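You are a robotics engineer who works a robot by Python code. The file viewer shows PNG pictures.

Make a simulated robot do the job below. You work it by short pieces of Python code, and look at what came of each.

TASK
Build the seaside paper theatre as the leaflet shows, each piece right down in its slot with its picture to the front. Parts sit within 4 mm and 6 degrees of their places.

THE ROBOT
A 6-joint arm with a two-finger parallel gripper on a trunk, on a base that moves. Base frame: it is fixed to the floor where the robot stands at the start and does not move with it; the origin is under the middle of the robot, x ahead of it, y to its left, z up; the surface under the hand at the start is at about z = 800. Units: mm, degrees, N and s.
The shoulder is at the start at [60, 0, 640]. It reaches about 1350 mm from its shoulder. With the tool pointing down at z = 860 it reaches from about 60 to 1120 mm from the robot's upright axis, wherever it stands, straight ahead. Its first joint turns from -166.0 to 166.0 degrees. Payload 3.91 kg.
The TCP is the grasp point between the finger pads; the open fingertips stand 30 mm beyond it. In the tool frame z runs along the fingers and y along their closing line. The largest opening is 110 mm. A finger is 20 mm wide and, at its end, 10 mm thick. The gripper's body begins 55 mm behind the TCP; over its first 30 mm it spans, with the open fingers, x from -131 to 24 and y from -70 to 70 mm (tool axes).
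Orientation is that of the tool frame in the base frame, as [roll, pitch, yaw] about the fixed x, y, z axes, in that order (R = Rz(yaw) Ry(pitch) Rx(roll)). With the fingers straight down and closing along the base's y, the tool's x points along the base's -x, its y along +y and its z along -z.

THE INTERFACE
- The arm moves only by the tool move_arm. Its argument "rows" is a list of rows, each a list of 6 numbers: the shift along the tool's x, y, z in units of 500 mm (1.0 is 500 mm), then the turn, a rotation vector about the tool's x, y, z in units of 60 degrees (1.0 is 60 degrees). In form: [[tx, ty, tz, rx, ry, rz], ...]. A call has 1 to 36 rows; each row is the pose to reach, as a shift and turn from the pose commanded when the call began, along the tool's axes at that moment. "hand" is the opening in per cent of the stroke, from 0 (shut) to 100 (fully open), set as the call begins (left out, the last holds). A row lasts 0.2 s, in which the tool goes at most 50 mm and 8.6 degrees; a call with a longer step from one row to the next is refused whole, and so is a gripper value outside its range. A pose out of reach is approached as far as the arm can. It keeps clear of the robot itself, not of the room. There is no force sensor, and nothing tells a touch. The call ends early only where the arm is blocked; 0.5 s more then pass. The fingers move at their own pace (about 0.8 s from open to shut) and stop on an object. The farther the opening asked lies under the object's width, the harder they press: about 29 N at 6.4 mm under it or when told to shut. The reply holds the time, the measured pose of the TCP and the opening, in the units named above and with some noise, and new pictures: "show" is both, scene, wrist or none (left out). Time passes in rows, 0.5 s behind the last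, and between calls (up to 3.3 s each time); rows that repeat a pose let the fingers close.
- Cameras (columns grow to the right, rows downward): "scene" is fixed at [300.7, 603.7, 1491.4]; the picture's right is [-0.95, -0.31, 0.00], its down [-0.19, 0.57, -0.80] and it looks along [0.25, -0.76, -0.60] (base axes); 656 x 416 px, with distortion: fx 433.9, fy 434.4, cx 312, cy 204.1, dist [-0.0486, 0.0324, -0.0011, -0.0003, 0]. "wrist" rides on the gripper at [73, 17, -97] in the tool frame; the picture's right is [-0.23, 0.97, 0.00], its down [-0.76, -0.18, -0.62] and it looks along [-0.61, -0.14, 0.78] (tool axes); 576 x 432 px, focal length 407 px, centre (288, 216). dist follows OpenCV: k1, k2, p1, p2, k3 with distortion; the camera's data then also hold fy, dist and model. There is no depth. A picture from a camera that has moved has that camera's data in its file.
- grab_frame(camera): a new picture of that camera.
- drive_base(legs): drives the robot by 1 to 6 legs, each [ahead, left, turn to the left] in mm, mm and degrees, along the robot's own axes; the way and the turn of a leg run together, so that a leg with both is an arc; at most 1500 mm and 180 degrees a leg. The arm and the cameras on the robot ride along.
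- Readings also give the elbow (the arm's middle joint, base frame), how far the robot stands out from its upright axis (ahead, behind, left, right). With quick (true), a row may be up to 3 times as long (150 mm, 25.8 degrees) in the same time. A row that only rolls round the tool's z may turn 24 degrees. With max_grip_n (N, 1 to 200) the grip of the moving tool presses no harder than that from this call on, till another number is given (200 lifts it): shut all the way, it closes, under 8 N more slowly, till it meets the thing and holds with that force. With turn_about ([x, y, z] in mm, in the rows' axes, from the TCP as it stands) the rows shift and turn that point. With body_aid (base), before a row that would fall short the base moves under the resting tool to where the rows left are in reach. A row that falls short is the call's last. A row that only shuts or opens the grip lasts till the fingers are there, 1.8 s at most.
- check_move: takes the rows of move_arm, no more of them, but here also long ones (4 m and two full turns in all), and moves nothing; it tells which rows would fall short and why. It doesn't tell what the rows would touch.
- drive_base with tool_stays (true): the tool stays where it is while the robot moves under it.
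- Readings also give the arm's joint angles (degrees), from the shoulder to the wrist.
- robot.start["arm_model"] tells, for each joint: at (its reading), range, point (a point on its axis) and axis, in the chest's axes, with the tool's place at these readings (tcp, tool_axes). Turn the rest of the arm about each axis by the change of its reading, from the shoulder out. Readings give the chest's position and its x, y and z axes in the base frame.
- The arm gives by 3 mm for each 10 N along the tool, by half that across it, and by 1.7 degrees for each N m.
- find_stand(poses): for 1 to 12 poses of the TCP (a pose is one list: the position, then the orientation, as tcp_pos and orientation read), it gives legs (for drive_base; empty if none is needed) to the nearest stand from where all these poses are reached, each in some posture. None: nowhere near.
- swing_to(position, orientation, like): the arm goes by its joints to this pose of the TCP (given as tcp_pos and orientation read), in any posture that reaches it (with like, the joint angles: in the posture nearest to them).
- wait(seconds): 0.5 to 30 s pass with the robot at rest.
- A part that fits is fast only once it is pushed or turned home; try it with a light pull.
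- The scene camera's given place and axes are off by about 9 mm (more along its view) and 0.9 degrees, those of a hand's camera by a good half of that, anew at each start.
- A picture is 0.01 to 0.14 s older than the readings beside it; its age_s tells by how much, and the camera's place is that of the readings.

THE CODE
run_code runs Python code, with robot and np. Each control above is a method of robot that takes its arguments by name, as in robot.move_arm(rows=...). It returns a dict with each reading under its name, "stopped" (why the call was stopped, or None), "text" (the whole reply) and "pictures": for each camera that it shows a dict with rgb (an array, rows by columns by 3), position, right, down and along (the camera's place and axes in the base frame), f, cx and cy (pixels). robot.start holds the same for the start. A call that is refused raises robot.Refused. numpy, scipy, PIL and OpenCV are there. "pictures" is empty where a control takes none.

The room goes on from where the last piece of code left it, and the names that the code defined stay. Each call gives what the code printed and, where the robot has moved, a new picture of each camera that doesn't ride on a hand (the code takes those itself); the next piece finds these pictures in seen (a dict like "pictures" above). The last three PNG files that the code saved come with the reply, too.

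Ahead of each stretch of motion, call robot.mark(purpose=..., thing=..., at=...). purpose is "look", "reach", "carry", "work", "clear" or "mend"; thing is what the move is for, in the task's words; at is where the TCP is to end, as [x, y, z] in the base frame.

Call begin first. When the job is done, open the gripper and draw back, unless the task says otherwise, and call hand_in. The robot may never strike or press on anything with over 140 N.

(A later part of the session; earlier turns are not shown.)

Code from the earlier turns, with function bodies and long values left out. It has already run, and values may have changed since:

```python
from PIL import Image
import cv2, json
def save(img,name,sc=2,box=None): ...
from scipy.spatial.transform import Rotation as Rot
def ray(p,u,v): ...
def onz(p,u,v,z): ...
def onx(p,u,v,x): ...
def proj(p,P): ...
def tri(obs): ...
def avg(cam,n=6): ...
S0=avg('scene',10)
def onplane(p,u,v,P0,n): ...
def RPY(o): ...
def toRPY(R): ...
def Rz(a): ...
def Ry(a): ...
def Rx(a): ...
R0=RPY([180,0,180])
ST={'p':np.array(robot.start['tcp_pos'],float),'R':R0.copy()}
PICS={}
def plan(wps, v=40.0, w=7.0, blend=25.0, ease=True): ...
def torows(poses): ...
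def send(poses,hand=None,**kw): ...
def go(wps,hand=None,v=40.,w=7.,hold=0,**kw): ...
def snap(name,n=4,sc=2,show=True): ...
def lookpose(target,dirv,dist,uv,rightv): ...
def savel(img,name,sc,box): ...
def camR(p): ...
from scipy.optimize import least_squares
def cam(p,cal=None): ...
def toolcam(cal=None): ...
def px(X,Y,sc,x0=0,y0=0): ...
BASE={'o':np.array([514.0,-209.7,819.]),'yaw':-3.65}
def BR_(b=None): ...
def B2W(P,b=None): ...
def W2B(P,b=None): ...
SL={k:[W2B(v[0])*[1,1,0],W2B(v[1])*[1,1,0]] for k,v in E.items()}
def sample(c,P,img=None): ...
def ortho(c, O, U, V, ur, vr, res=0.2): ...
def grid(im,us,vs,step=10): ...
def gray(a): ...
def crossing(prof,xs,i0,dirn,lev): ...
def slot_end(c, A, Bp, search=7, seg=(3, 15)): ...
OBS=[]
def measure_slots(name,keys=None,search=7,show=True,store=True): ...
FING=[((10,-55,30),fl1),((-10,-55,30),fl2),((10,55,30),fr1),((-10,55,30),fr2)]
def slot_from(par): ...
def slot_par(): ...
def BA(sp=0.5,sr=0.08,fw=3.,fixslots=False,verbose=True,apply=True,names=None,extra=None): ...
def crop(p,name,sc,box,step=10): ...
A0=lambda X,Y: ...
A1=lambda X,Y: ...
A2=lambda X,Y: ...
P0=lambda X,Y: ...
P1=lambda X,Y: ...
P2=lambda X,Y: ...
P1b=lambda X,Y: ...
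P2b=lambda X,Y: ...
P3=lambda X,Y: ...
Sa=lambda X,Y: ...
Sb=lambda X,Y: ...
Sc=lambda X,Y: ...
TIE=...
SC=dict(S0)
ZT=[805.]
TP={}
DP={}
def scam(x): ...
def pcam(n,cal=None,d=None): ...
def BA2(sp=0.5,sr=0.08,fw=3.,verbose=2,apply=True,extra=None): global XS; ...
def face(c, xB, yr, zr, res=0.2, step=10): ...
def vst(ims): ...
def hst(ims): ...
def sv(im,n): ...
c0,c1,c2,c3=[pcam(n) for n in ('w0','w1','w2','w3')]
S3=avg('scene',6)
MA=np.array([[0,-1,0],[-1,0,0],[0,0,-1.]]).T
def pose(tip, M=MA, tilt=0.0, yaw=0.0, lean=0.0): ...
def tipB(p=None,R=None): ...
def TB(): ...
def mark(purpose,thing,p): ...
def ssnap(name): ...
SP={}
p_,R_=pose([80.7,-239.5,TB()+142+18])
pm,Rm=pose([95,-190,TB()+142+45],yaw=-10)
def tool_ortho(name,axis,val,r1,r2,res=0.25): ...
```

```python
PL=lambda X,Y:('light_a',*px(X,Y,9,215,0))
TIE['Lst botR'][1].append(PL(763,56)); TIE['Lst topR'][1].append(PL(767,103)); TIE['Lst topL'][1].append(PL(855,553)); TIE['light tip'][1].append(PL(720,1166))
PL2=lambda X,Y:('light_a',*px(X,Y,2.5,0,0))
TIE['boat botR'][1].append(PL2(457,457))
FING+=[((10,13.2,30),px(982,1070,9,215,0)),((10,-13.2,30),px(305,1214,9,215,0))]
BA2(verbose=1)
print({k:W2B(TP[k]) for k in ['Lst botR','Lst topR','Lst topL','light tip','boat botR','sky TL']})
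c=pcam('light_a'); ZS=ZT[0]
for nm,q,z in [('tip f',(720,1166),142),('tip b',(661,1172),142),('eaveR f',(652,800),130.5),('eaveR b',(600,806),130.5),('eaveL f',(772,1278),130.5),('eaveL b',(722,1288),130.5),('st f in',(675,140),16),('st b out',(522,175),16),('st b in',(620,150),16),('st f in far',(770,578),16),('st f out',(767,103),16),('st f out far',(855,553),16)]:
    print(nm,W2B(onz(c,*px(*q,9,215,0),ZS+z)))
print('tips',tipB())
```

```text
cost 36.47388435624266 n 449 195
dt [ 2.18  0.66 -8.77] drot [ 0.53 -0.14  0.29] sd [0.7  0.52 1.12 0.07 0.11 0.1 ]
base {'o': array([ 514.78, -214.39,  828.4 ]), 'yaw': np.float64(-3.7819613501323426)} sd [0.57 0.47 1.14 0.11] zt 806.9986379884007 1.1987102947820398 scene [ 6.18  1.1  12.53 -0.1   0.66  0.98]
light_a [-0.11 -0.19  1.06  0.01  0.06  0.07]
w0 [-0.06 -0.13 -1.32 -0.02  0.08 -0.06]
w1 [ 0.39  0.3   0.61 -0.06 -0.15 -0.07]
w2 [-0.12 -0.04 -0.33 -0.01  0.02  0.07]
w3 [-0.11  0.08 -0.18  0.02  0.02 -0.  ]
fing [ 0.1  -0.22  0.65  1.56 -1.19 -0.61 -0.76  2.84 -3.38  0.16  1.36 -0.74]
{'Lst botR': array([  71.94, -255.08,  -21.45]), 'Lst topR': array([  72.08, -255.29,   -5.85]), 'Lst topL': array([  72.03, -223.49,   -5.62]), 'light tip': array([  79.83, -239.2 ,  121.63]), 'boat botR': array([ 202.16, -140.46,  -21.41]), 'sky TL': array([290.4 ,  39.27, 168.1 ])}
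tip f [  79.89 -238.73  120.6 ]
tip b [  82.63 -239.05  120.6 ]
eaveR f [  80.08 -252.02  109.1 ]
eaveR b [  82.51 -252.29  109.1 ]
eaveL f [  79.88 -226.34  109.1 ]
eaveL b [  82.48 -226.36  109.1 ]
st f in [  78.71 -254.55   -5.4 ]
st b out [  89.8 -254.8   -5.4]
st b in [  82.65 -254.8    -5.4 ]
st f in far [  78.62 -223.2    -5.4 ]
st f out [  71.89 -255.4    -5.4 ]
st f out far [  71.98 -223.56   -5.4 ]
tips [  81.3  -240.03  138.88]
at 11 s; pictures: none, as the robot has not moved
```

```python
FING[:]=[((f[0][0],np.sign(f[0][1])*(abs(f[0][1])+0.8),f[0][2]),f[1]) for f in FING]
BA2(verbose=1)
c=pcam('light_a'); ZS=ZT[0]
for nm,q,z in [('eaveR f',(652,800),130.5),('eaveR b',(600,806),130.5),('eaveL f',(772,1278),130.5),('eaveL b',(722,1288),130.5),('st f in',(675,140),16),('st b in',(620,150),16),('st f in far',(770,578),16)]:
    print(nm,W2B(onz(c,*px(*q,9,215,0),ZS+z)))
def grip(hand=0,**kw):
    return send([(ST['p'].copy(),ST['R'].copy())],hand=hand,**kw)
p_,R_=pose([80.8,-239.2,TB()+112])
go([(p_,R_)],v=25)
grip(0)
snap('light_g',sc=2.5)
```

```text
cost 35.550514831599685 n 449 195
dt [ 2.75  0.76 -9.94] drot [ 0.54 -0.16  0.26] sd [0.7  0.51 1.11 0.07 0.11 0.1 ]
base {'o': array([ 514.38, -214.43,  829.31]), 'yaw': np.float64(-3.7481742760141565)} sd [0.57 0.47 1.14 0.11] zt 807.8957644591796 1.1922935875325393 scene [ 5.34  1.54 13.46 -0.12  0.66  1.01]
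light_a [-0.15 -0.07  1.03  0.02  0.07  0.07]
w0 [-0.04 -0.26 -1.26 -0.04  0.08 -0.07]
w1 [ 0.36  0.24  0.61 -0.06 -0.14 -0.08]
w2 [-0.11  0.   -0.37  0.    0.02  0.07]
w3 [-0.06  0.08 -0.14  0.02  0.01 -0.  ]
fing [-0.66 -0.29 -0.24  1.17 -0.12 -0.92  0.19  2.19 -1.43 -0.39 -0.36 -0.55]
eaveR f [  80.18 -252.29  109.08]
eaveR b [  82.62 -252.56  109.08]
eaveL f [  79.99 -226.56  109.08]
eaveL b [  82.6  -226.58  109.08]
st f in [  78.81 -254.81   -5.42]
st b in [  82.74 -255.07   -5.42]
st f in far [  78.71 -223.43   -5.42]
t 13.1 cmd [ 579.37 -458.4   949.9 ] err [-1.17 -1.5   2.2 ] rot [0.19, -0.11, -0.05] open 26.2 J [41.8, 9.3, 0.0, 91.6, 0.2, 79.0, -128.1] stop None
t 14.0 cmd [ 579.37 -458.4   949.9 ] err [-1.87 -0.    2.1 ] rot [0.19, -0.11, -0.05] open 2.1 J [41.7, 9.3, 0.0, 91.6, 0.2, 79.0, -128.0] stop None
at 14 s; pictures: scene, light_g.png
```

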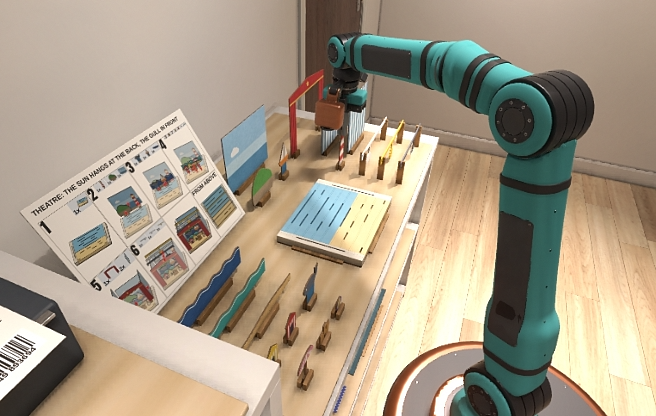

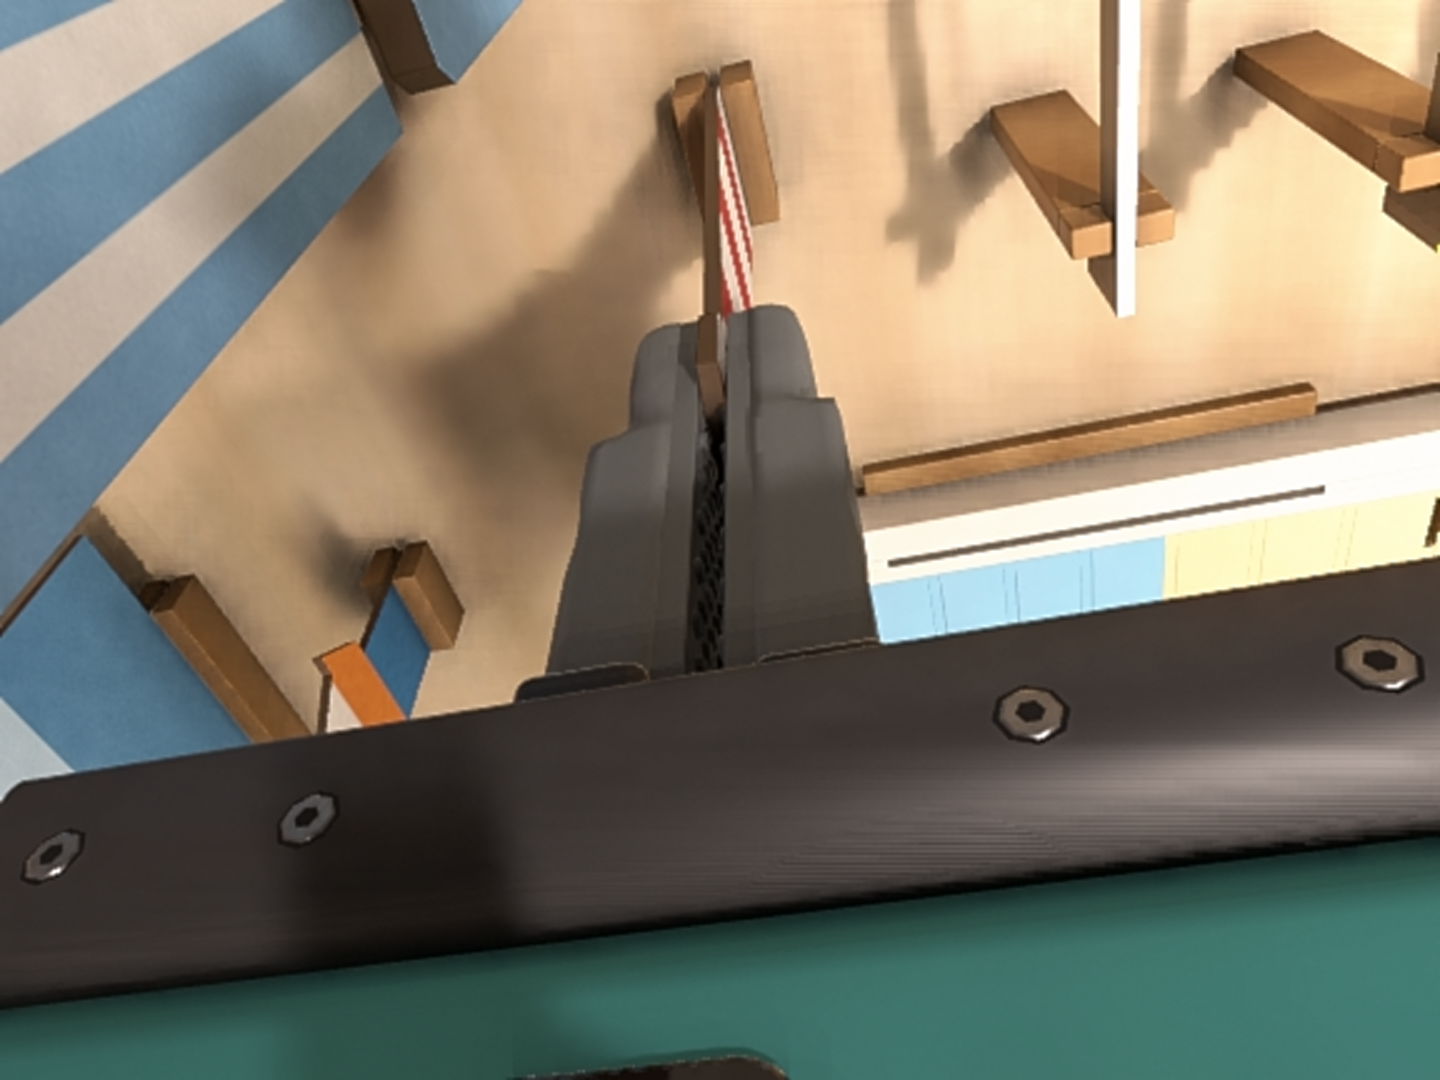

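```python
def slotc(k): return (SL[k][0]+SL[k][1])/2
s=slotc('light'); g=tipB(); print(g,s)
mark('carry','lighthouse',pose([s[0],s[1],g[2]-TB()-17])[0])
go([(*pose([g[0],g[1],g[2]+22]),18),(*pose([g[0]-1,g[1]+15,g[2]+40]),30),(*pose([s[0]+3,s[1]-15,g[2]+38]),40),(*pose([s[0]+3,s[1],112+5]),20)])
snap('light_h',sc=2.5); ssnap('light_h')
crop('light_h','a.png',10,(235,0,375,140))
_=measure_slots('light_h')
```

```text
[  80.8  -239.2    90.58] [ 70.53 -73.91   0.  ]
t 16.1 cmd [ 582.92 -292.99  976.31] err [-3.62  2.39 -0.11] rot [0.1, -0.01, -0.15] open 2.1 J [29.4, 0.0, 0.0, 99.9, 0.0, 80.0, -115.6] stop None
archL 0 d [0.45 0.12] w 2.85 c 174 [540.66 210.54]
castle 0 d [ 0.81 -0.49] w 2.86 c 197 [527.81  65.72]
castle 1 d [ 0.77 -0.58] w 2.91 c 178 [521.39 115.05]
parasol 1 d [ 0.89 -0.46] w 2.94 c 178 [488.5   51.08]
hutY 0 d [ 0.69 -0.24] w 2.89 c 188 [483.28 130.15]
hutY 1 d [ 0.68 -0.41] w 2.91 c 180 [480.94 163.42]
hutR 0 d [0.58 0.08] w 2.83 c 188 [479.58 184.65]
hutR 1 d [ 0.55 -0.43] w 2.85 c 180 [477.67 212.23]
dune 0 d [ 0.88 -0.49] w 2.88 c 187 [447.28  71.84]
dune 1 d [ 0.66 -0.22] w 2.90 c 173 [446.63 177.14]
waveG 0 d [ 0.87 -0.45] w 2.99 c 188 [407.3   64.84]
waveG 1 d [ 0.67 -0.25] w 2.87 c 177 [414.25 193.91]
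boat 0 d [ 0.89 -0.42] w 3.02 c 171 [373.26  89.71]
boat 1 d [ 0.87 -0.41] w 3.02 c 170 [377.83 131.86]
whale 0 d [ 0.74 -0.04] w 3.02 c 152 [384.13 188.64]
whale 1 d [ 0.7  -0.39] w 2.90 c 166 [388.01 224.27]
waveB 1 d [ 0.77 -0.33] w 2.76 c 179 [358.44 214.08]
light 1 d [ 0.43 -1.07] w 1.83 c 112 [299.16  69.85]
sky 0 d [1.01 0.06] w 3.27 c 47 [258.79  58.51]
at 16 s; pictures: scene, light_h.png, a.png
```

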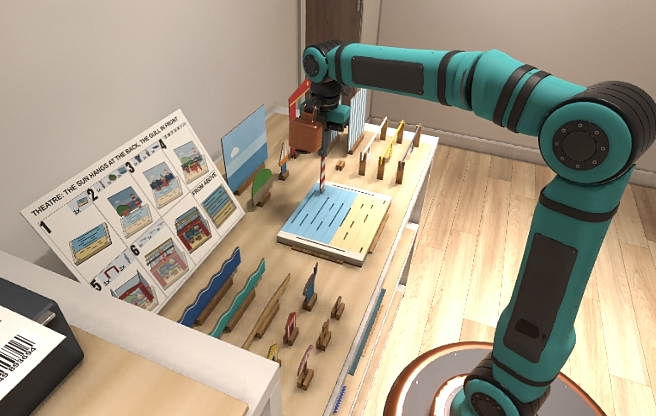

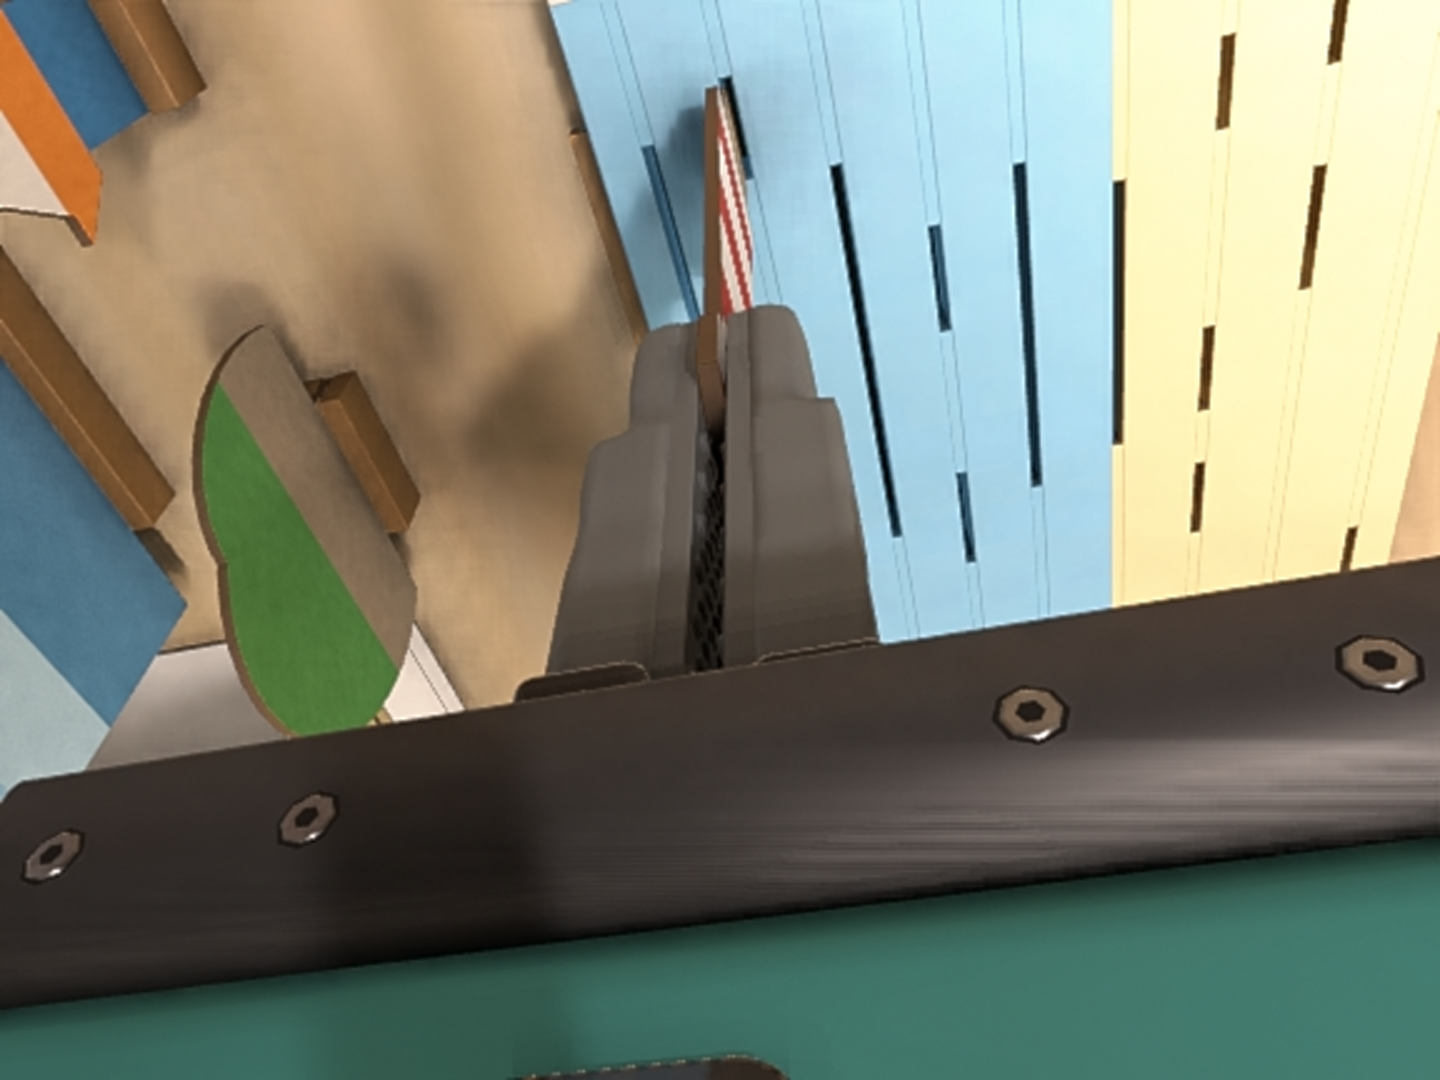

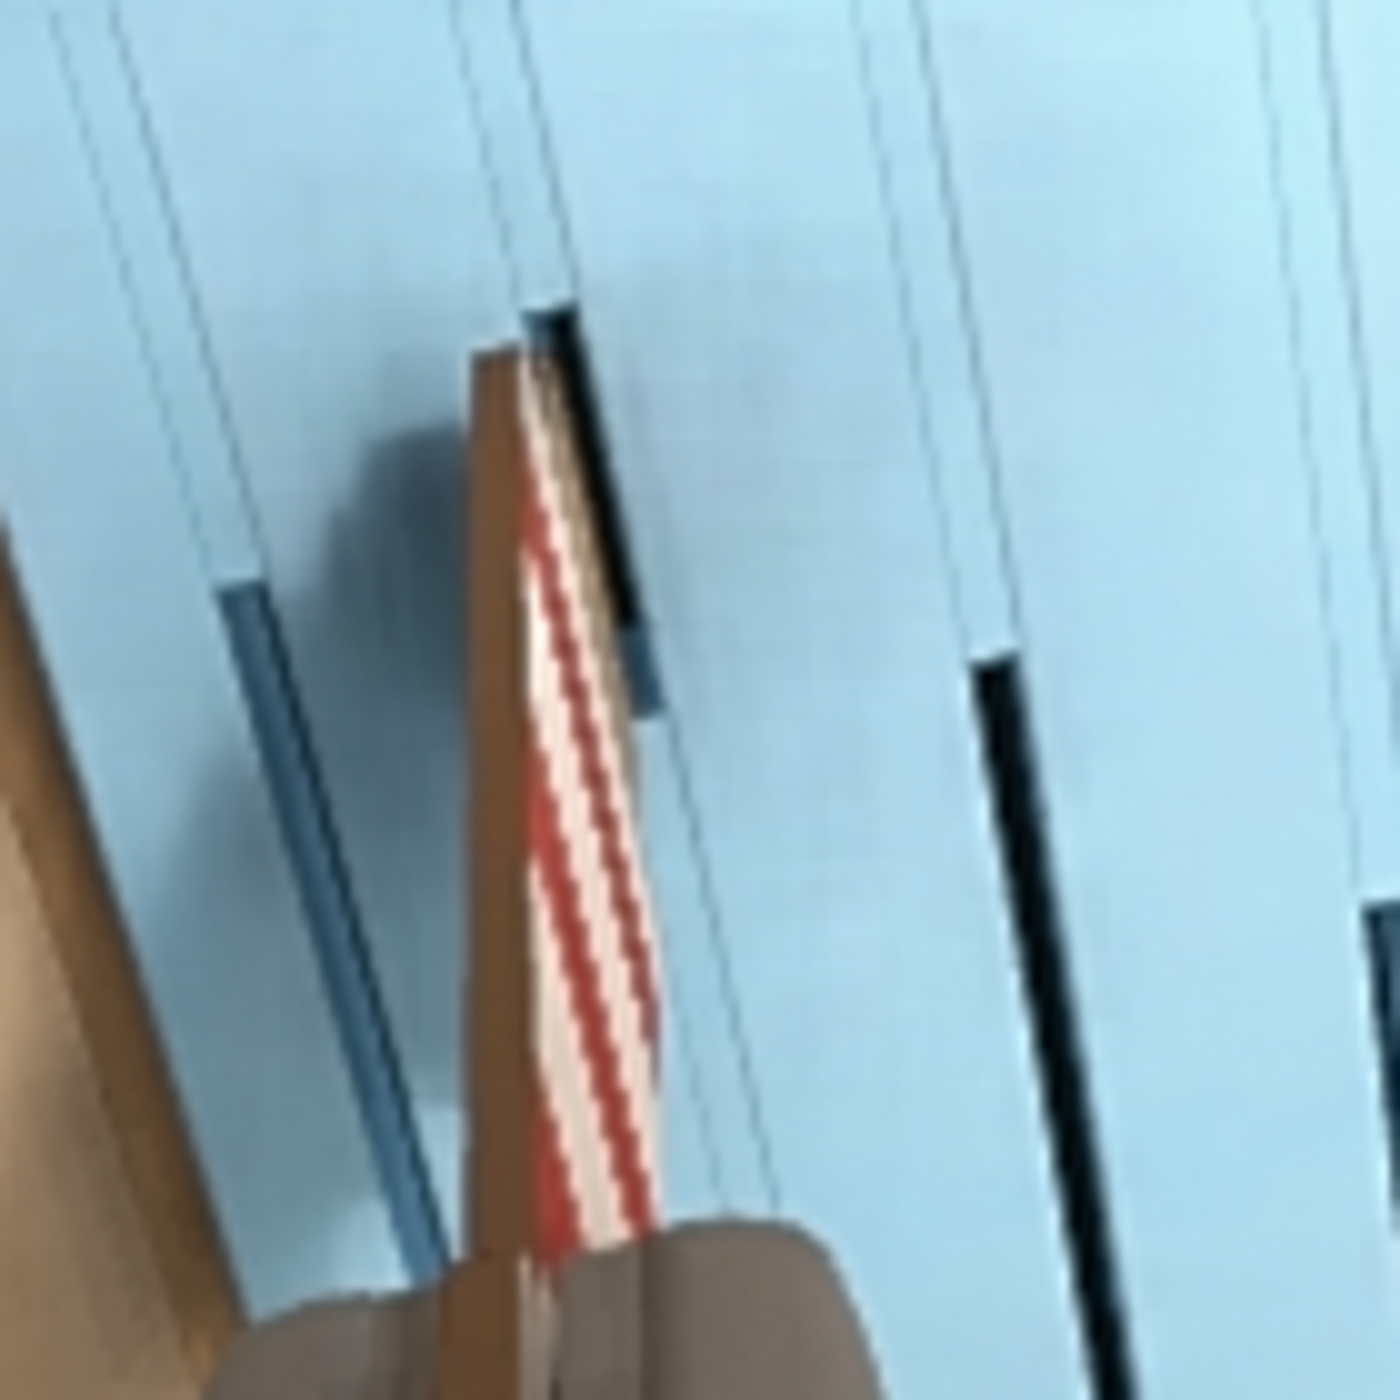

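```python
OBS[:]=[o for o in OBS if not(o[0]=='light_h' and o[1] in('light','sky'))]
BA2(verbose=1)
import matplotlib; matplotlib.use('Agg'); import matplotlib.pyplot as plt
c=pcam('light_h')
fig,ax=plt.subplots(3,1,figsize=(14,13))
def xprof(c,x0,yr,z=0,w=8):
    im,us,vs=ortho(c,B2W([x0,0,z]),BR_()[:,0],BR_()[:,1],(-w,w),yr,0.05); return us,im.mean(0)
for k,yr in [('light',(-104,-89)),('waveB',(-100,-64)),('waveG',(-100,-54)),('boat',(-95,-42)),('light',(-58,-30))]:
    us,pr=xprof(c,slotc(k)[0],yr); ax[0].plot(us,gray(pr),label=k)
for k,yr in [('waveB',(-55,-20)),('waveG',(-45,-10)),('boat',(-35,-12)),('sky',(-70,-45))]:
    us,pr=xprof(c,slotc(k)[0],yr); ax[1].plot(us,gray(pr),label=k)
us,pr=xprof(c,slotc('light')[0],(-80,-70),z=0)
for i,cl in enumerate('rgb'): ax[2].plot(us,pr[:,i],cl)
for a in ax: a.grid(); a.set_xticks(np.arange(-8,8.1,.5)); 
ax[0].legend(); ax[1].legend(); plt.tight_layout(); plt.savefig('b.png'); plt.close()
def top(c,xr,yr,z=0,res=0.05,step=2):
    im,us,vs=ortho(c,B2W([0,0,z]),BR_()[:,0],BR_()[:,1],xr,yr,res); return grid(im,us,vs,step)
sv(hst([top(c,(82,62),(-96,-40),0),top(c,(82,62),(-96,-40),5),top(c,(82,62),(-96,-40),22)]),'c.png')
```

```text
cost 40.7151643389824 n 489 201
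dt [ 2.11  1.04 -9.43] drot [ 0.57 -0.09  0.31] sd [0.56 0.48 1.04 0.06 0.08 0.1 ]
base {'o': array([ 514.78, -214.43,  828.67]), 'yaw': np.float64(-3.764103186016229)} sd [0.45 0.41 1.03 0.1 ] zt 807.2812175606313 1.0975142736274472 scene [ 5.97  1.71 12.39 -0.14  0.65  0.99]
light_a [ 0.06 -0.29  1.16  0.01  0.06  0.07]
light_h [-0.48  0.21 -0.07 -0.03 -0.   -0.04]
w0 [ 0.04 -0.26 -1.16 -0.03  0.07 -0.05]
w1 [ 0.44  0.22  0.64 -0.05 -0.17 -0.06]
w2 [-0.03  0.02 -0.37  0.    0.02  0.09]
w3 [-0.07  0.09 -0.16  0.02  0.01 -0.  ]
fing [-1.91 -0.37 -1.3   1.28 -0.06 -1.48  0.3   1.94 -1.99 -0.74 -1.24 -0.78]
Traceback (most recent call last):
  File "code22", line 4, in <module>
    import matplotlib; matplotlib.use('Agg'); import matplotlib.pyplot as plt
    ^^^^^^^^^^^^^^^^^
ModuleNotFoundError: No module named 'matplotlib'
at 16 s; pictures: none, as the robot has not moved
```

```python
def plot(curves,xr,yr=(0,255),size=(1400,400),step=0.5):
    im=np.full((size[1],size[0],3),255,np.uint8); X=lambda x:((np.array(x)-xr[0])/(xr[1]-xr[0])*size[0]).astype(int); Y=lambda y:((yr[1]-np.array(y))/(yr[1]-yr[0])*size[1]).astype(int)
    for v in np.arange(np.ceil(min(xr)/step)*step,max(xr),step):
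        cv2.line(im,(int(X(v)),0),(int(X(v)),size[1]),(215,215,215),1); cv2.putText(im,'%g'%round(v,2),(int(X(v))+1,size[1]-4),0,0.35,(0,0,0),1)
    cols=[(220,0,0),(0,160,0),(0,0,230),(0,0,0),(200,0,200),(0,170,170)]
    for i,(x,y) in enumerate(curves): cv2.polylines(im,[np.stack([X(x),Y(y)],1).astype(np.int32)],False,cols[i%6],1,cv2.LINE_AA)
    return im
c=pcam('light_h')
def xprof(c,x0,yr,z=0,w=8):
    im,us,vs=ortho(c,B2W([x0,0,z]),BR_()[:,0],BR_()[:,1],(-w,w),yr,0.05); return us,im.mean(0)
g1=[(lambda r:(r[0],gray(r[1])))(xprof(c,slotc(k)[0],yr)) for k,yr in [('light',(-100,-89)),('waveB',(-100,-64)),('waveG',(-95,-54)),('boat',(-95,-42)),('light',(-40,-15))]]
g2=[(lambda r:(r[0],gray(r[1])))(xprof(c,slotc(k)[0],yr)) for k,yr in [('waveB',(-55,-20)),('waveG',(-45,-10)),('boat',(-35,-12)),('sky',(-70,-45))]]
us,pr=xprof(c,slotc('light')[0],(-80,-70),z=0)
sv(vst([plot(g1,(-8,8),(160,240)),plot(g2,(-8,8)),plot([(us,pr[:,i]) for i in range(3)],(-8,8))]),'b.png')
def top(c,xr,yr,z=0,res=0.05,step=2):
    im,us,vs=ortho(c,B2W([0,0,z]),BR_()[:,0],BR_()[:,1],xr,yr,res); return grid(im,us,vs,step)
sv(hst([top(c,(82,62),(-96,-40),0),top(c,(82,62),(-96,-40),5),top(c,(82,62),(-96,-40),22)]),'c.png')
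print(tipB(),slotc('light'),SL['light'])
```

```text
[ 73.15 -73.91 117.64] [ 70.5  -73.91   0.  ] [array([ 70.5 , -86.12,   0.  ]), array([ 70.5, -61.7,   0. ])]
at 16 s; pictures: b.png, c.png
```

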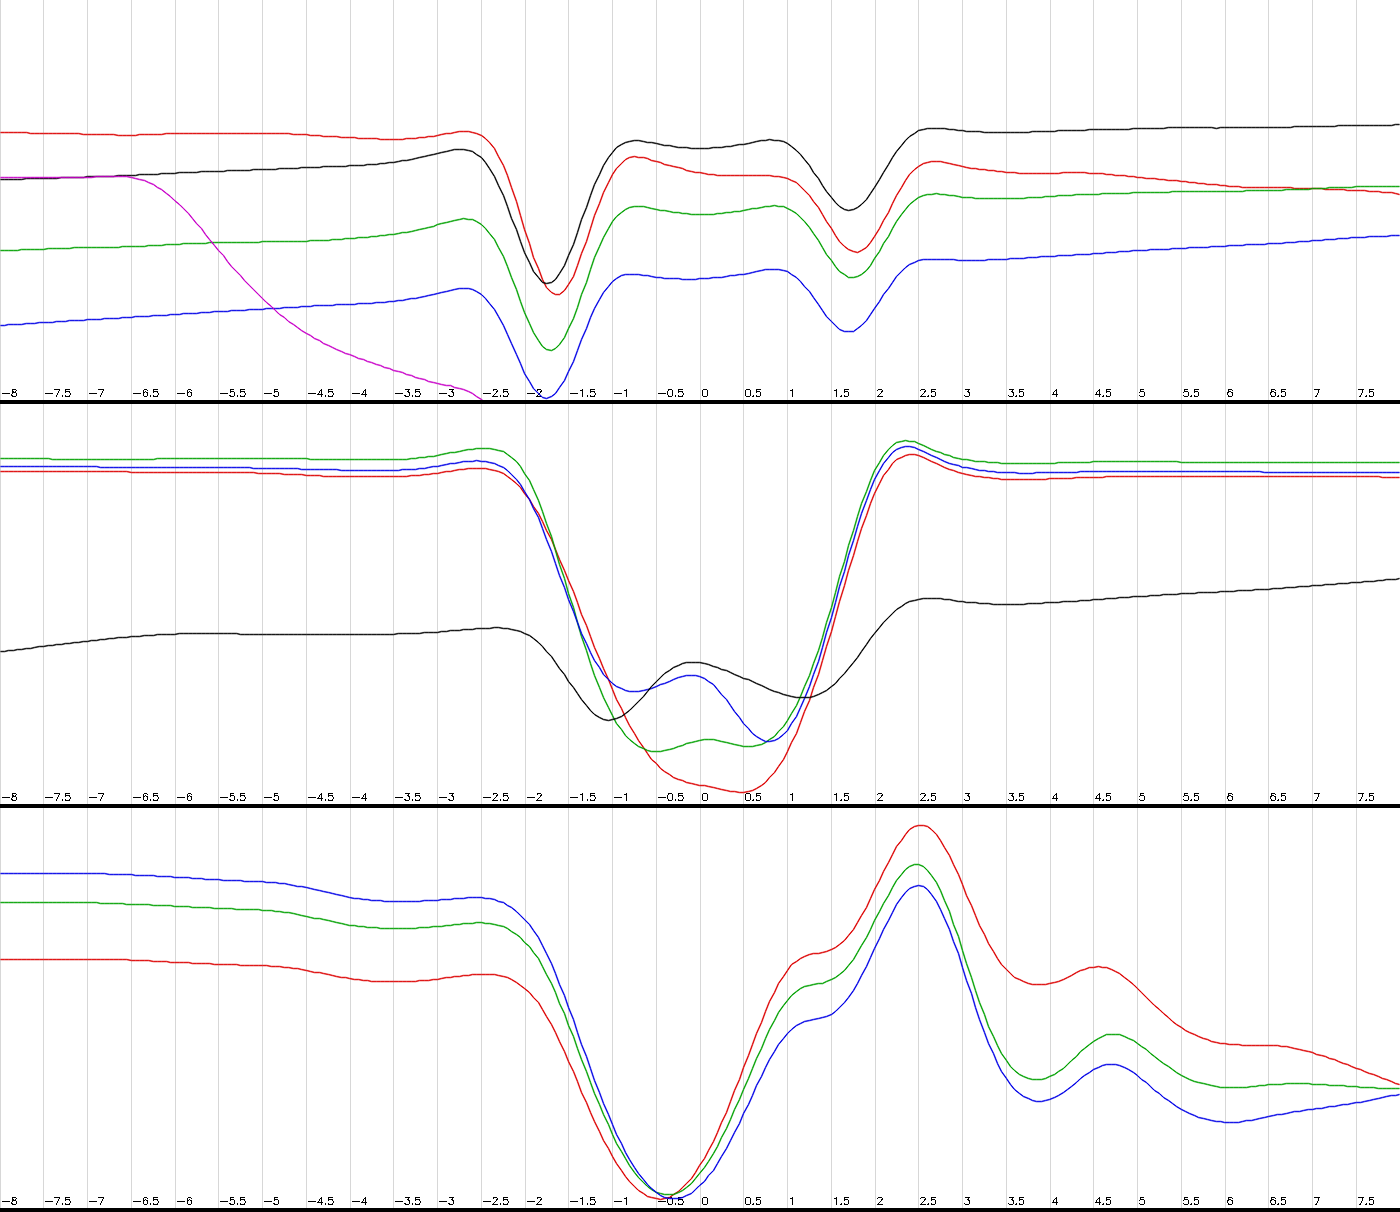

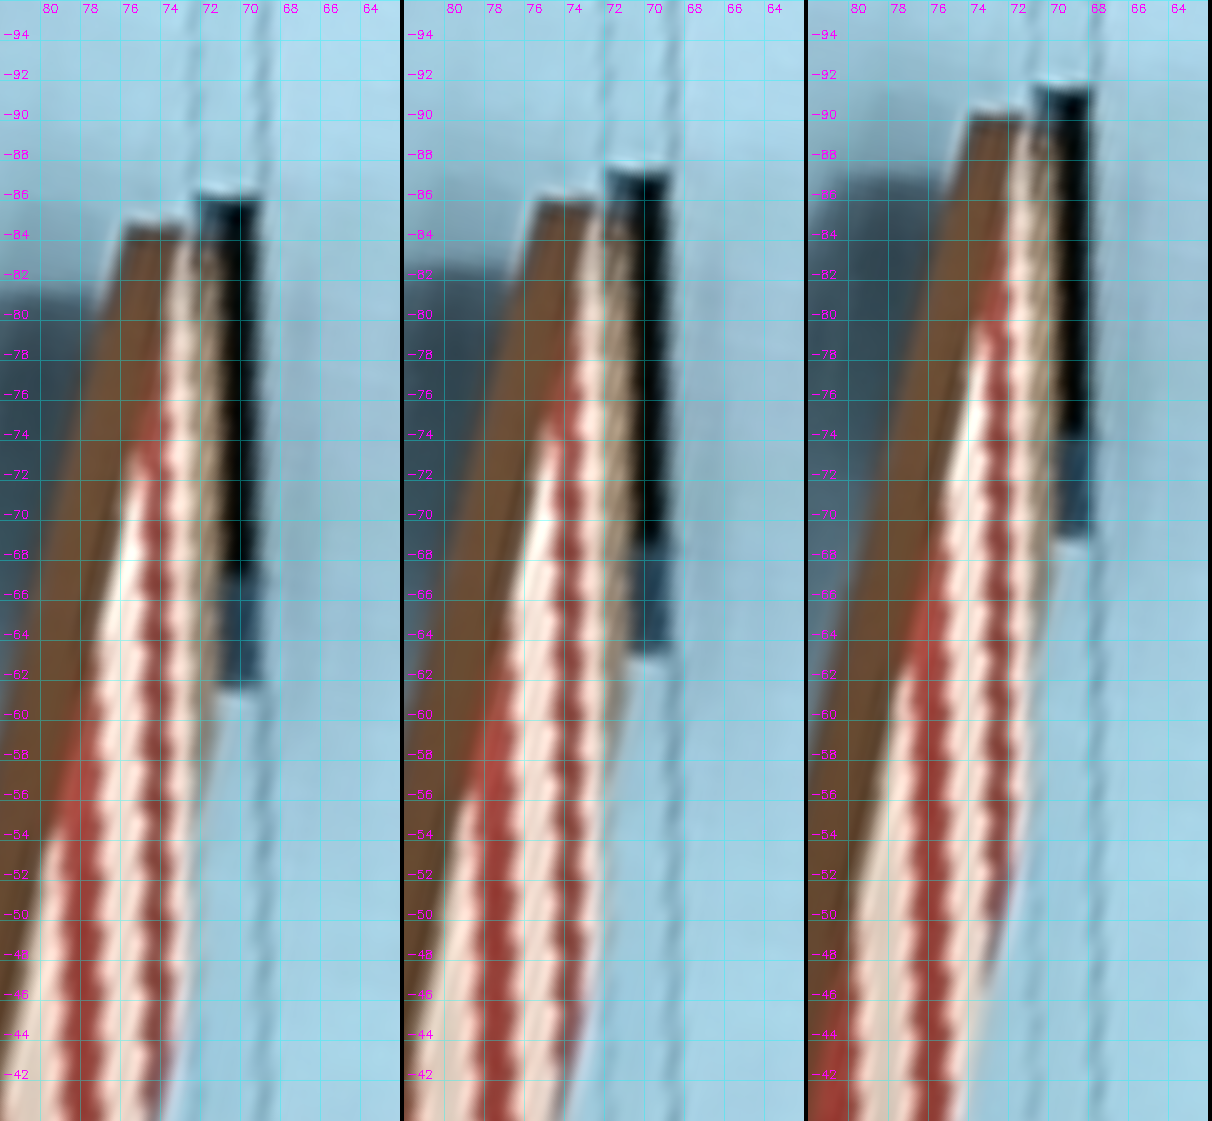

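```python
def lin(a):
    a=np.asarray(a,np.float32)/255; return 255*np.where(a<0.04045,a/12.92,((np.maximum(a,0)+0.055)/1.055)**2.4)
def lcam(c): d=dict(c); d['rgb']=lin(c['rgb']).astype(np.float32); return d
def lineprof(c,A,Bp,V,w=4,res=0.05):
    # mean profile across segment A-B (world), along direction V
    A=np.array(A);Bp=np.array(Bp); t=np.linspace(0,1,60); us=np.arange(-w,w+1e-6,res)
    P=A+t[:,None,None]*(Bp-A)+us[None,:,None]*np.array(V); return us,sample(c,P).mean(0)
X_=BR_()[:,0]; Y_=BR_()[:,1]
ca=lcam(pcam('light_a')); ch=lcam(pcam('light_h'))
def rgbplot(us,pr,yr=(0,255),h=300): return plot([(us,pr[:,i]) for i in range(3)],(us[0],us[-1]),yr,(1400,h),0.25)
ims=[]
ims.append(rgbplot(*lineprof(ca,B2W([81.3,-250,TB()+132]),B2W([81.3,-241,TB()+140]),X_)))
# near end face of tower in hover picture (z 30..85)
ims.append(rgbplot(*lineprof(ch,B2W([72.7,-89.3,26]),B2W([72.7,-89,33]),X_)))
ims.append(rgbplot(*lineprof(ch,B2W([72.7,-87,53]),B2W([72.7,-86.3,66]),X_)))
ims.append(rgbplot(*lineprof(ch,B2W([72.7,-82,5.6]),B2W([72.7,-72,5.6]),X_)))
sv(vst(ims),'b.png')
print(W2B(ch['position']))
```

```text
[  54.59 -148.79  254.03]
at 16 s; pictures: b.png
```

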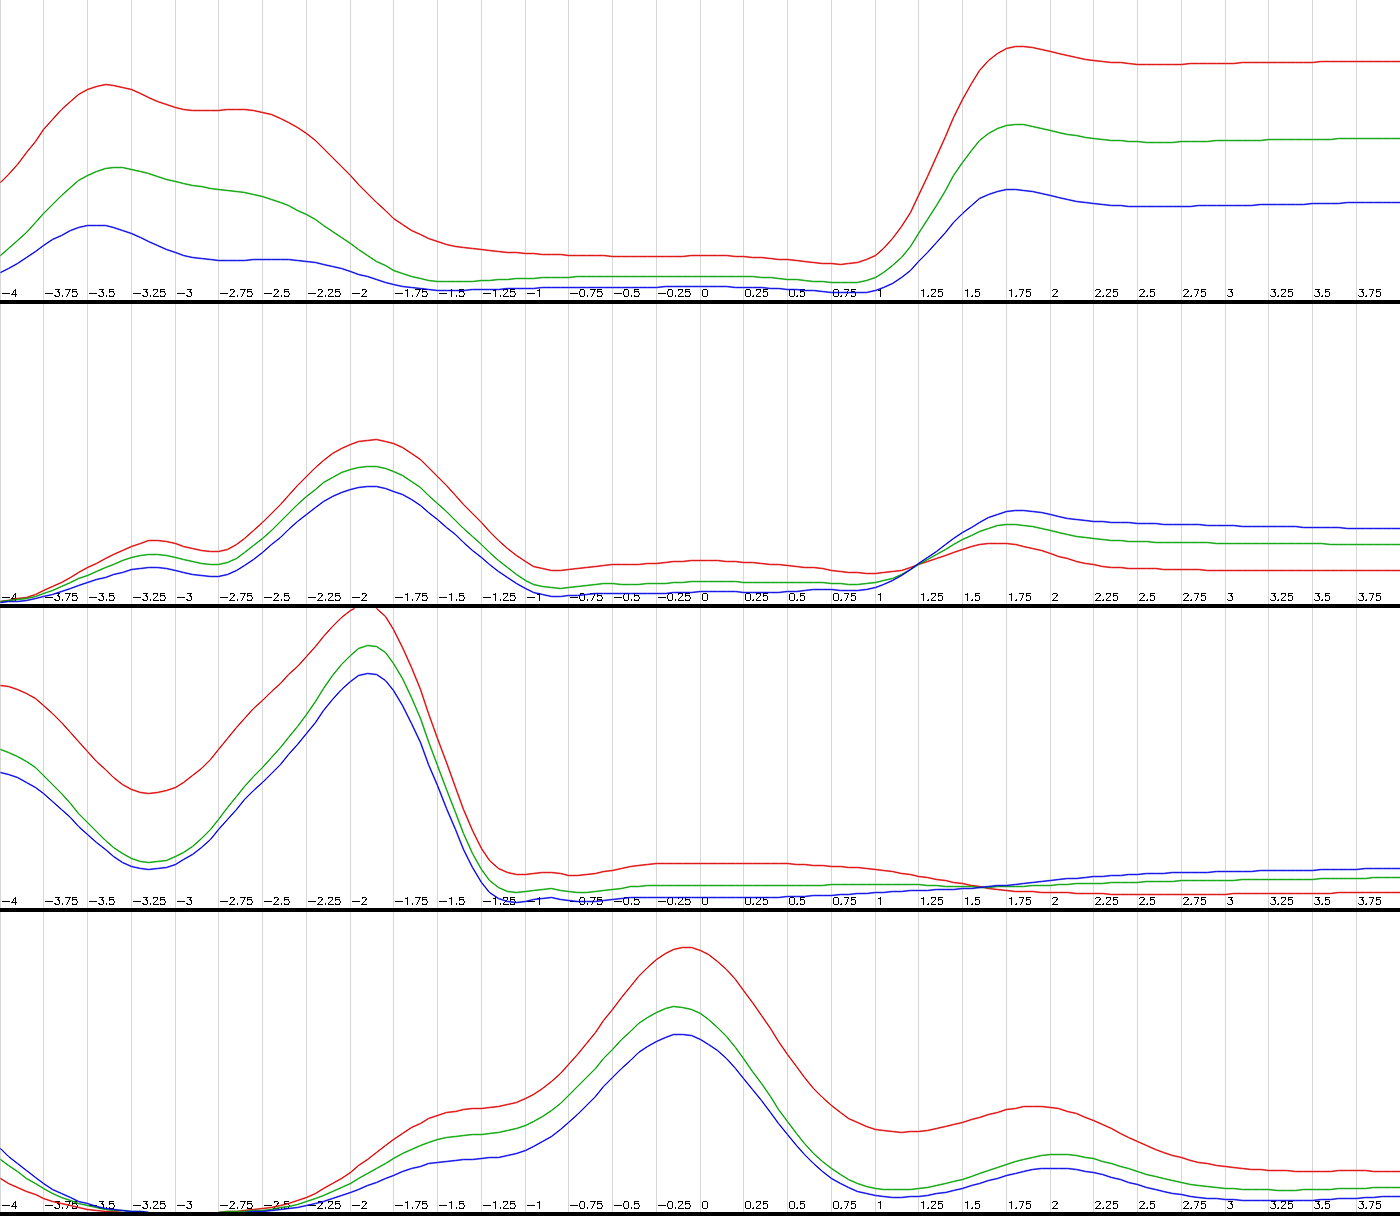

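```python
c=pcam('light_a')
for nm,q,z in [('sh near',(658,130),17),('eaveR f',(652,800),130.5),('eaveL f',(772,1278),130.5),('tip',(720,1166),143)]: print(nm,W2B(onz(c,*px(*q,9,215,0),ZT[0]+z)))
def rel(d,**kw):
    return go([(ST['p']+BR_()@np.array(d,float),ST['R'])],**kw)
def fitpose(name,prior=(0.7,0.1),show=True,excl=()):
    # camera pose of one picture from the slots seen in it
    for srch in (4,):
        ob=[o for o in measure_slots(name,search=srch,show=False,store=False) if o[1] not in excl and (o[1],o[2]) not in excl]
    P=B2W(np.array([SL[o[1]][o[2]] for o in ob])); uv=np.array([o[3:5] for o in ob])
    for it in range(2):
        f=lambda d:np.concatenate([((proj(pcam(name,d=d),P)-uv)/0.15).ravel(),d[:3]/prior[0],d[3:]/prior[1]])
        R=least_squares(f,np.zeros(6),loss='soft_l1'); e=np.linalg.norm(proj(pcam(name,d=R.x),P)-uv,axis=1)
        ok=e<0.6
        if it==0: P=P[ok]; uv=uv[ok]; ob=[o for o,k in zip(ob,ok) if k]
    DP[name]=R.x; OBS[:]=[o for o in OBS if o[0]!=name]+ob
    if show: print(name,'n',len(ob),'rms %.2f'%np.sqrt((e**2).mean()),'dev(B)',BR_().T@R.x[:3],'rot(B)',BR_().T@R.x[3:])
    return R.x
def tool_true(name):
    p=PICS[name]; d=DP.get(name,np.zeros(6)); return p['cmd_p']+d[:3],Rot.from_rotvec(np.radians(d[3:])).as_matrix()@p['cmd_R']
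def toB(name,pt): p,R=tool_true(name); return W2B(p+R@np.array(pt,float))
def fromB(name,pt): p,R=tool_true(name); return R.T@(B2W(pt)-p)
fitpose('light_h',excl=('light','sky'))
TAB=fromB('light_h',[72.3,-74.0,5.6]); print('tab in tool',TAB)
rel([-1.8,0.1,-3.6],v=10)
snap('light_h2',n=6,show=False); fitpose('light_h2',excl=('light','sky'))
print('tab now',toB('light_h2',TAB),slotc('light'))
c=pcam('light_h2'); crop('light_h2','a.png',12,(260,10,330,100))
sv(hst([top(c,(82,62),(-96,-50),0),top(c,(82,62),(-96,-50),19)]),'c.png')
```

```text
sh near [  79.63 -255.83   -4.39]
eaveR f [  79.97 -252.02  109.11]
eaveL f [  79.78 -226.29  109.11]
tip [  79.68 -239.17  121.61]
light_h n 18 rms 0.10 dev(B) [-0.56  0.18 -0.02] rot(B) [-0.03 -0.03 -0.04]
tab in tool [  0.19   0.36 142.02]
t 16.7 cmd [ 581.13 -292.77  972.71] err [-2.83  0.97  0.79] rot [0.1, -0.01, -0.15] open 2.1 J [29.4, -0.1, 0.0, 100.4, 0.0, 79.7, -115.6] stop None
light_h2 n 17 rms 0.10 dev(B) [-0.22  0.36  0.19] rot(B) [-0.   -0.03 -0.05]
tab now [ 70.85 -73.65   2.21] [ 70.5  -73.91   0.  ]
at 17 s; pictures: scene, a.png, c.png
```

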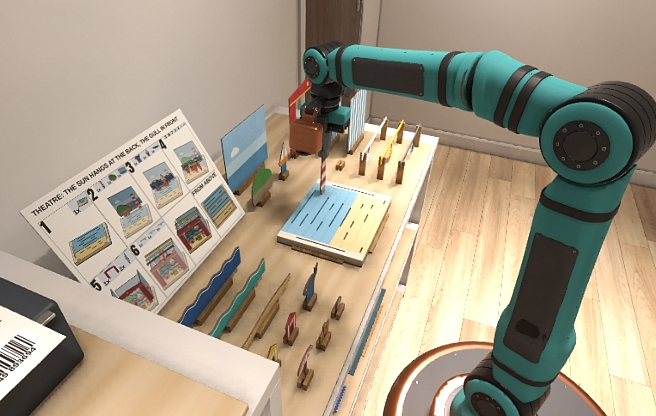

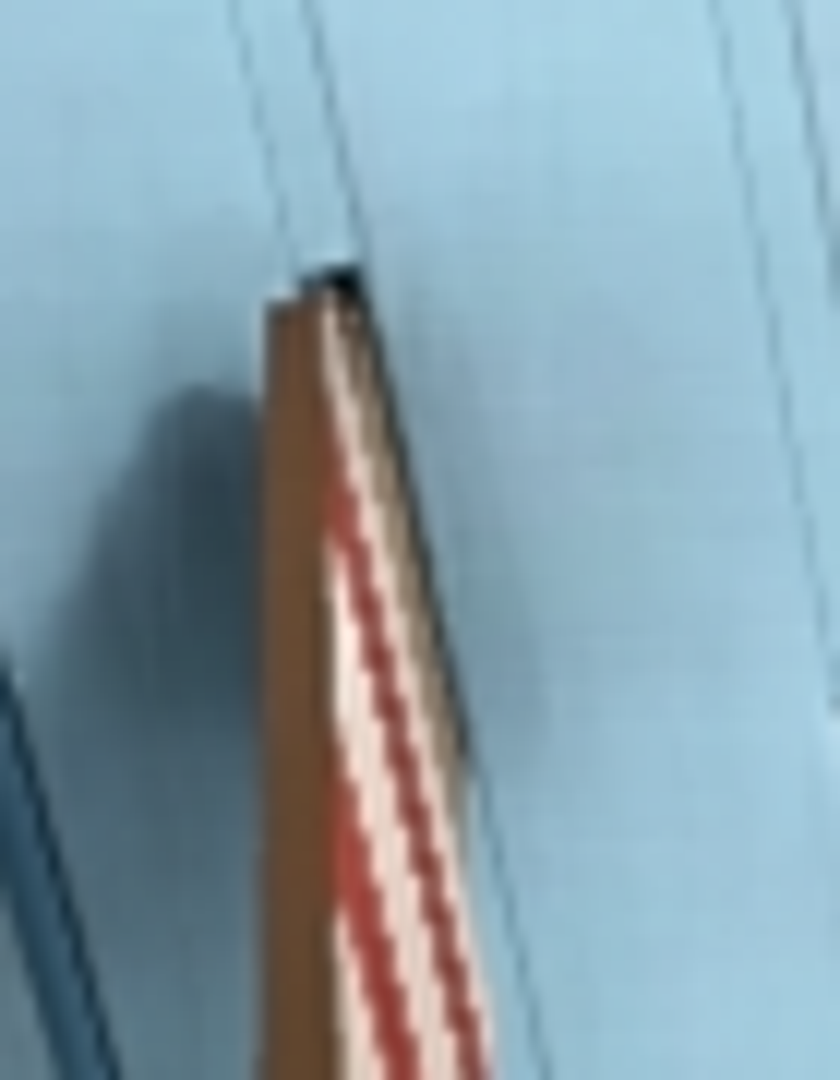

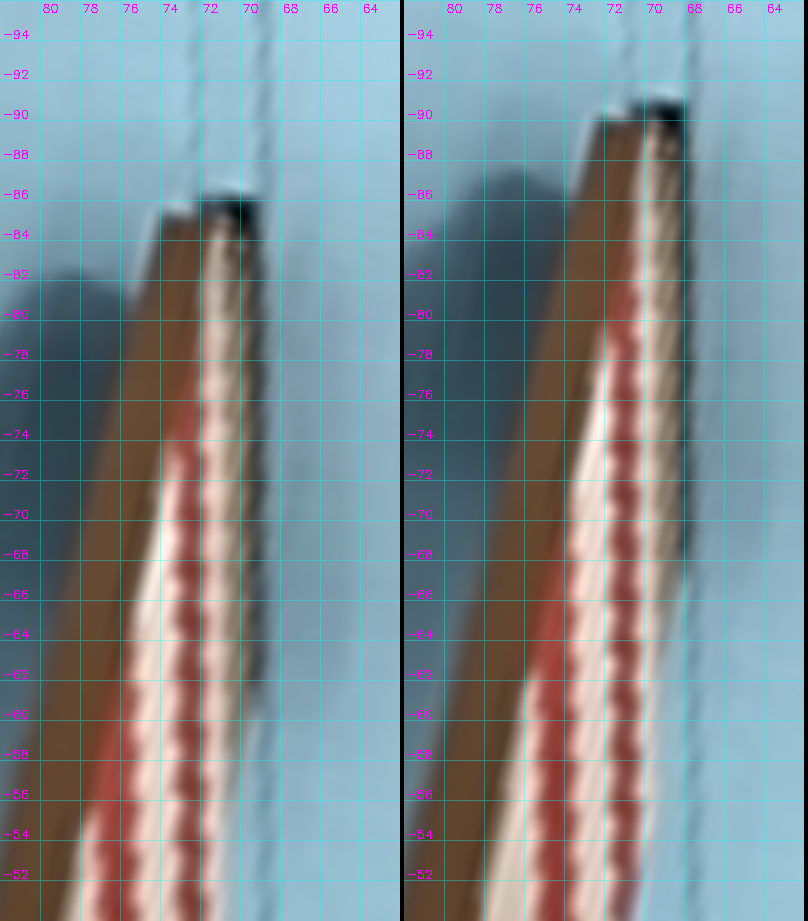

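```python
TAB=fromB('light_h',[72.3,-73.75,5.6])
p1=ST['p']+BR_()@np.array([-0.35,-0.5,-0.7]); p2=p1+[0,0,-4.5]
send([(p1,ST['R']),(p1+[0,0,-1.0],ST['R']),(p1+[0,0,-2.5],ST['R']),(p2,ST['R'])])
snap('light_h3',n=6,show=False); fitpose('light_h3',excl=('light','sky'))
print('tab now',toB('light_h3',TAB),slotc('light'))
crop('light_h3','a.png',12,(260,10,330,150))
```

```text
t 17.9 cmd [ 580.75 -293.24  967.51] err [-4.25  0.44  0.99] rot [-0.01, -0.1, -0.15] open 2.1 J [29.5, -0.1, 0.0, 100.9, 0.0, 79.1, -115.7] stop None
code10:43: RuntimeWarning: Mean of empty slice.
  m=(us>seg[0]+off)&(us<s1+min(off,0)+2); pr=g[:,m].mean(1); ii=np.where(abs(vs)<=search)[0]; i0=ii[np.argmin(pr[ii])]
light_h3 n 19 rms 0.19 dev(B) [-0.43 -0.01  0.44] rot(B) [-0.   -0.06 -0.05]
tab now [ 70.36 -74.26  -2.74] [ 70.5  -73.91   0.  ]
at 18 s; pictures: scene, a.png
```

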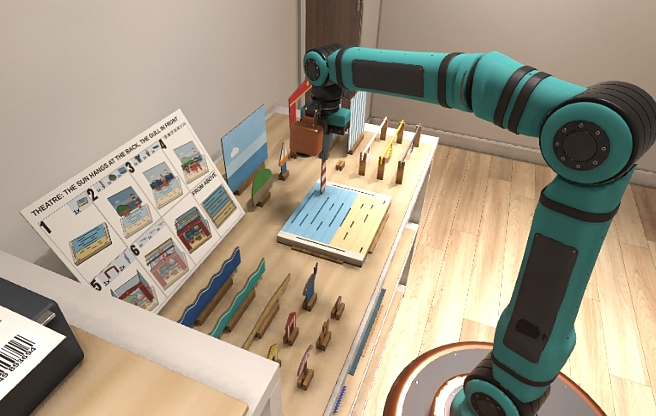

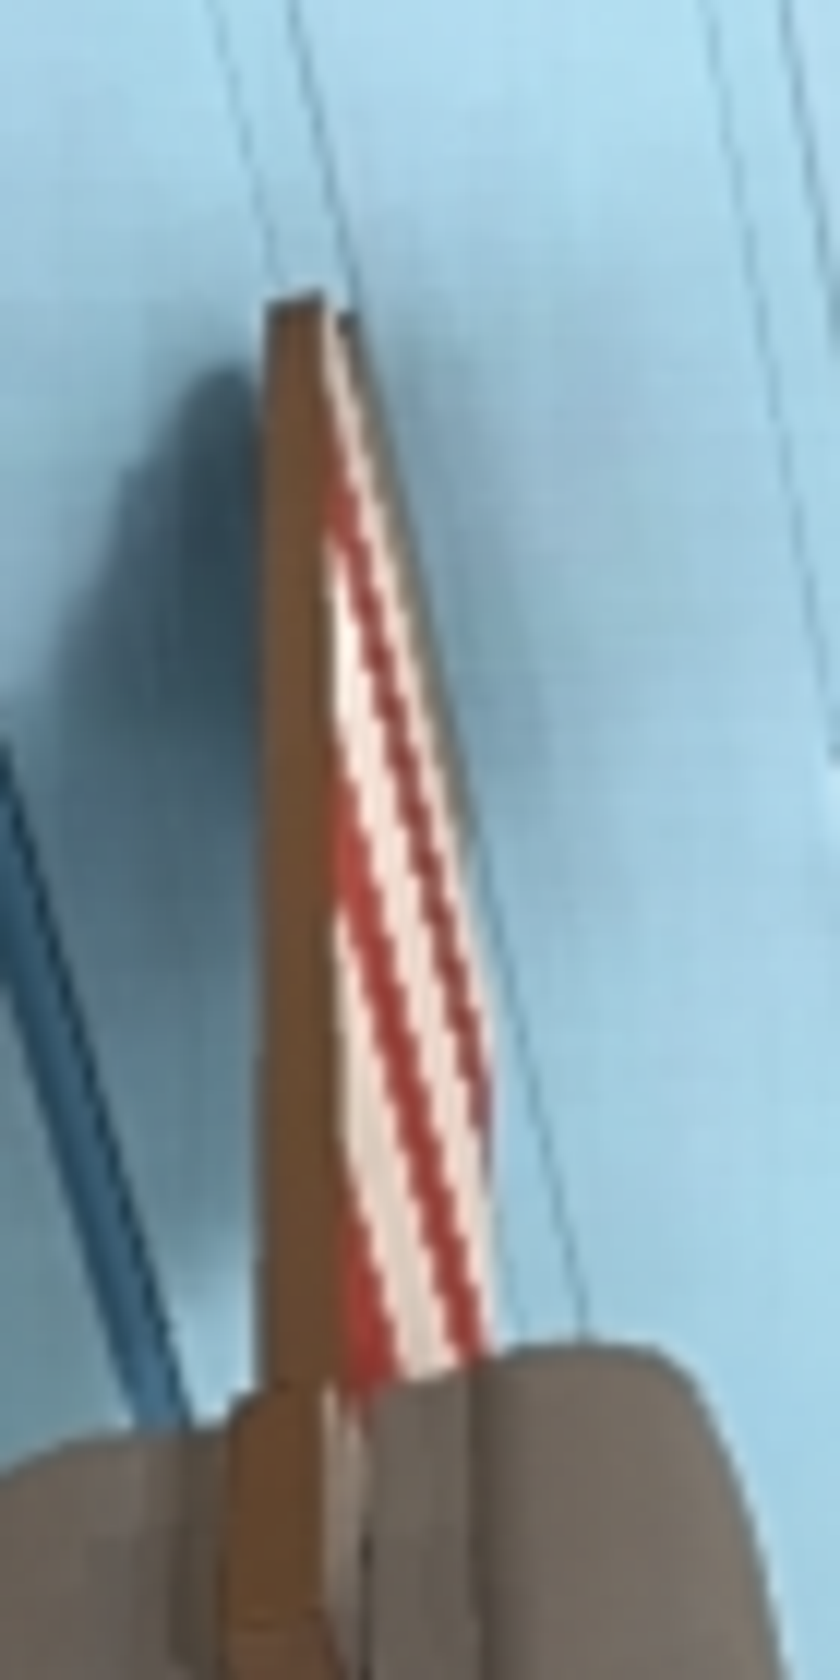

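```python
rel([0,0.15,-16.3],v=6)
snap('light_h4',n=6,show=False); fitpose('light_h4',excl=('light','sky'),prior=(2,0.3))
print('tab now',toB('light_h4',TAB),slotc('light'))
crop('light_h4','a.png',12,(260,10,330,150))
```

```text
t 19.1 cmd [ 580.76 -293.09  951.21] err [-2.46  1.29  3.39] rot [0.1, -0.01, -0.15] open 2.1 J [29.5, 0.1, 0.0, 102.1, 0.0, 77.8, -115.7] stop None
light_h4 n 18 rms 0.12 dev(B) [-0.2  -0.07  3.69] rot(B) [-0.03 -0.04 -0.05]
tab now [ 70.54 -74.25 -15.78] [ 70.5  -73.91   0.  ]
at 19 s; pictures: scene, a.png
```

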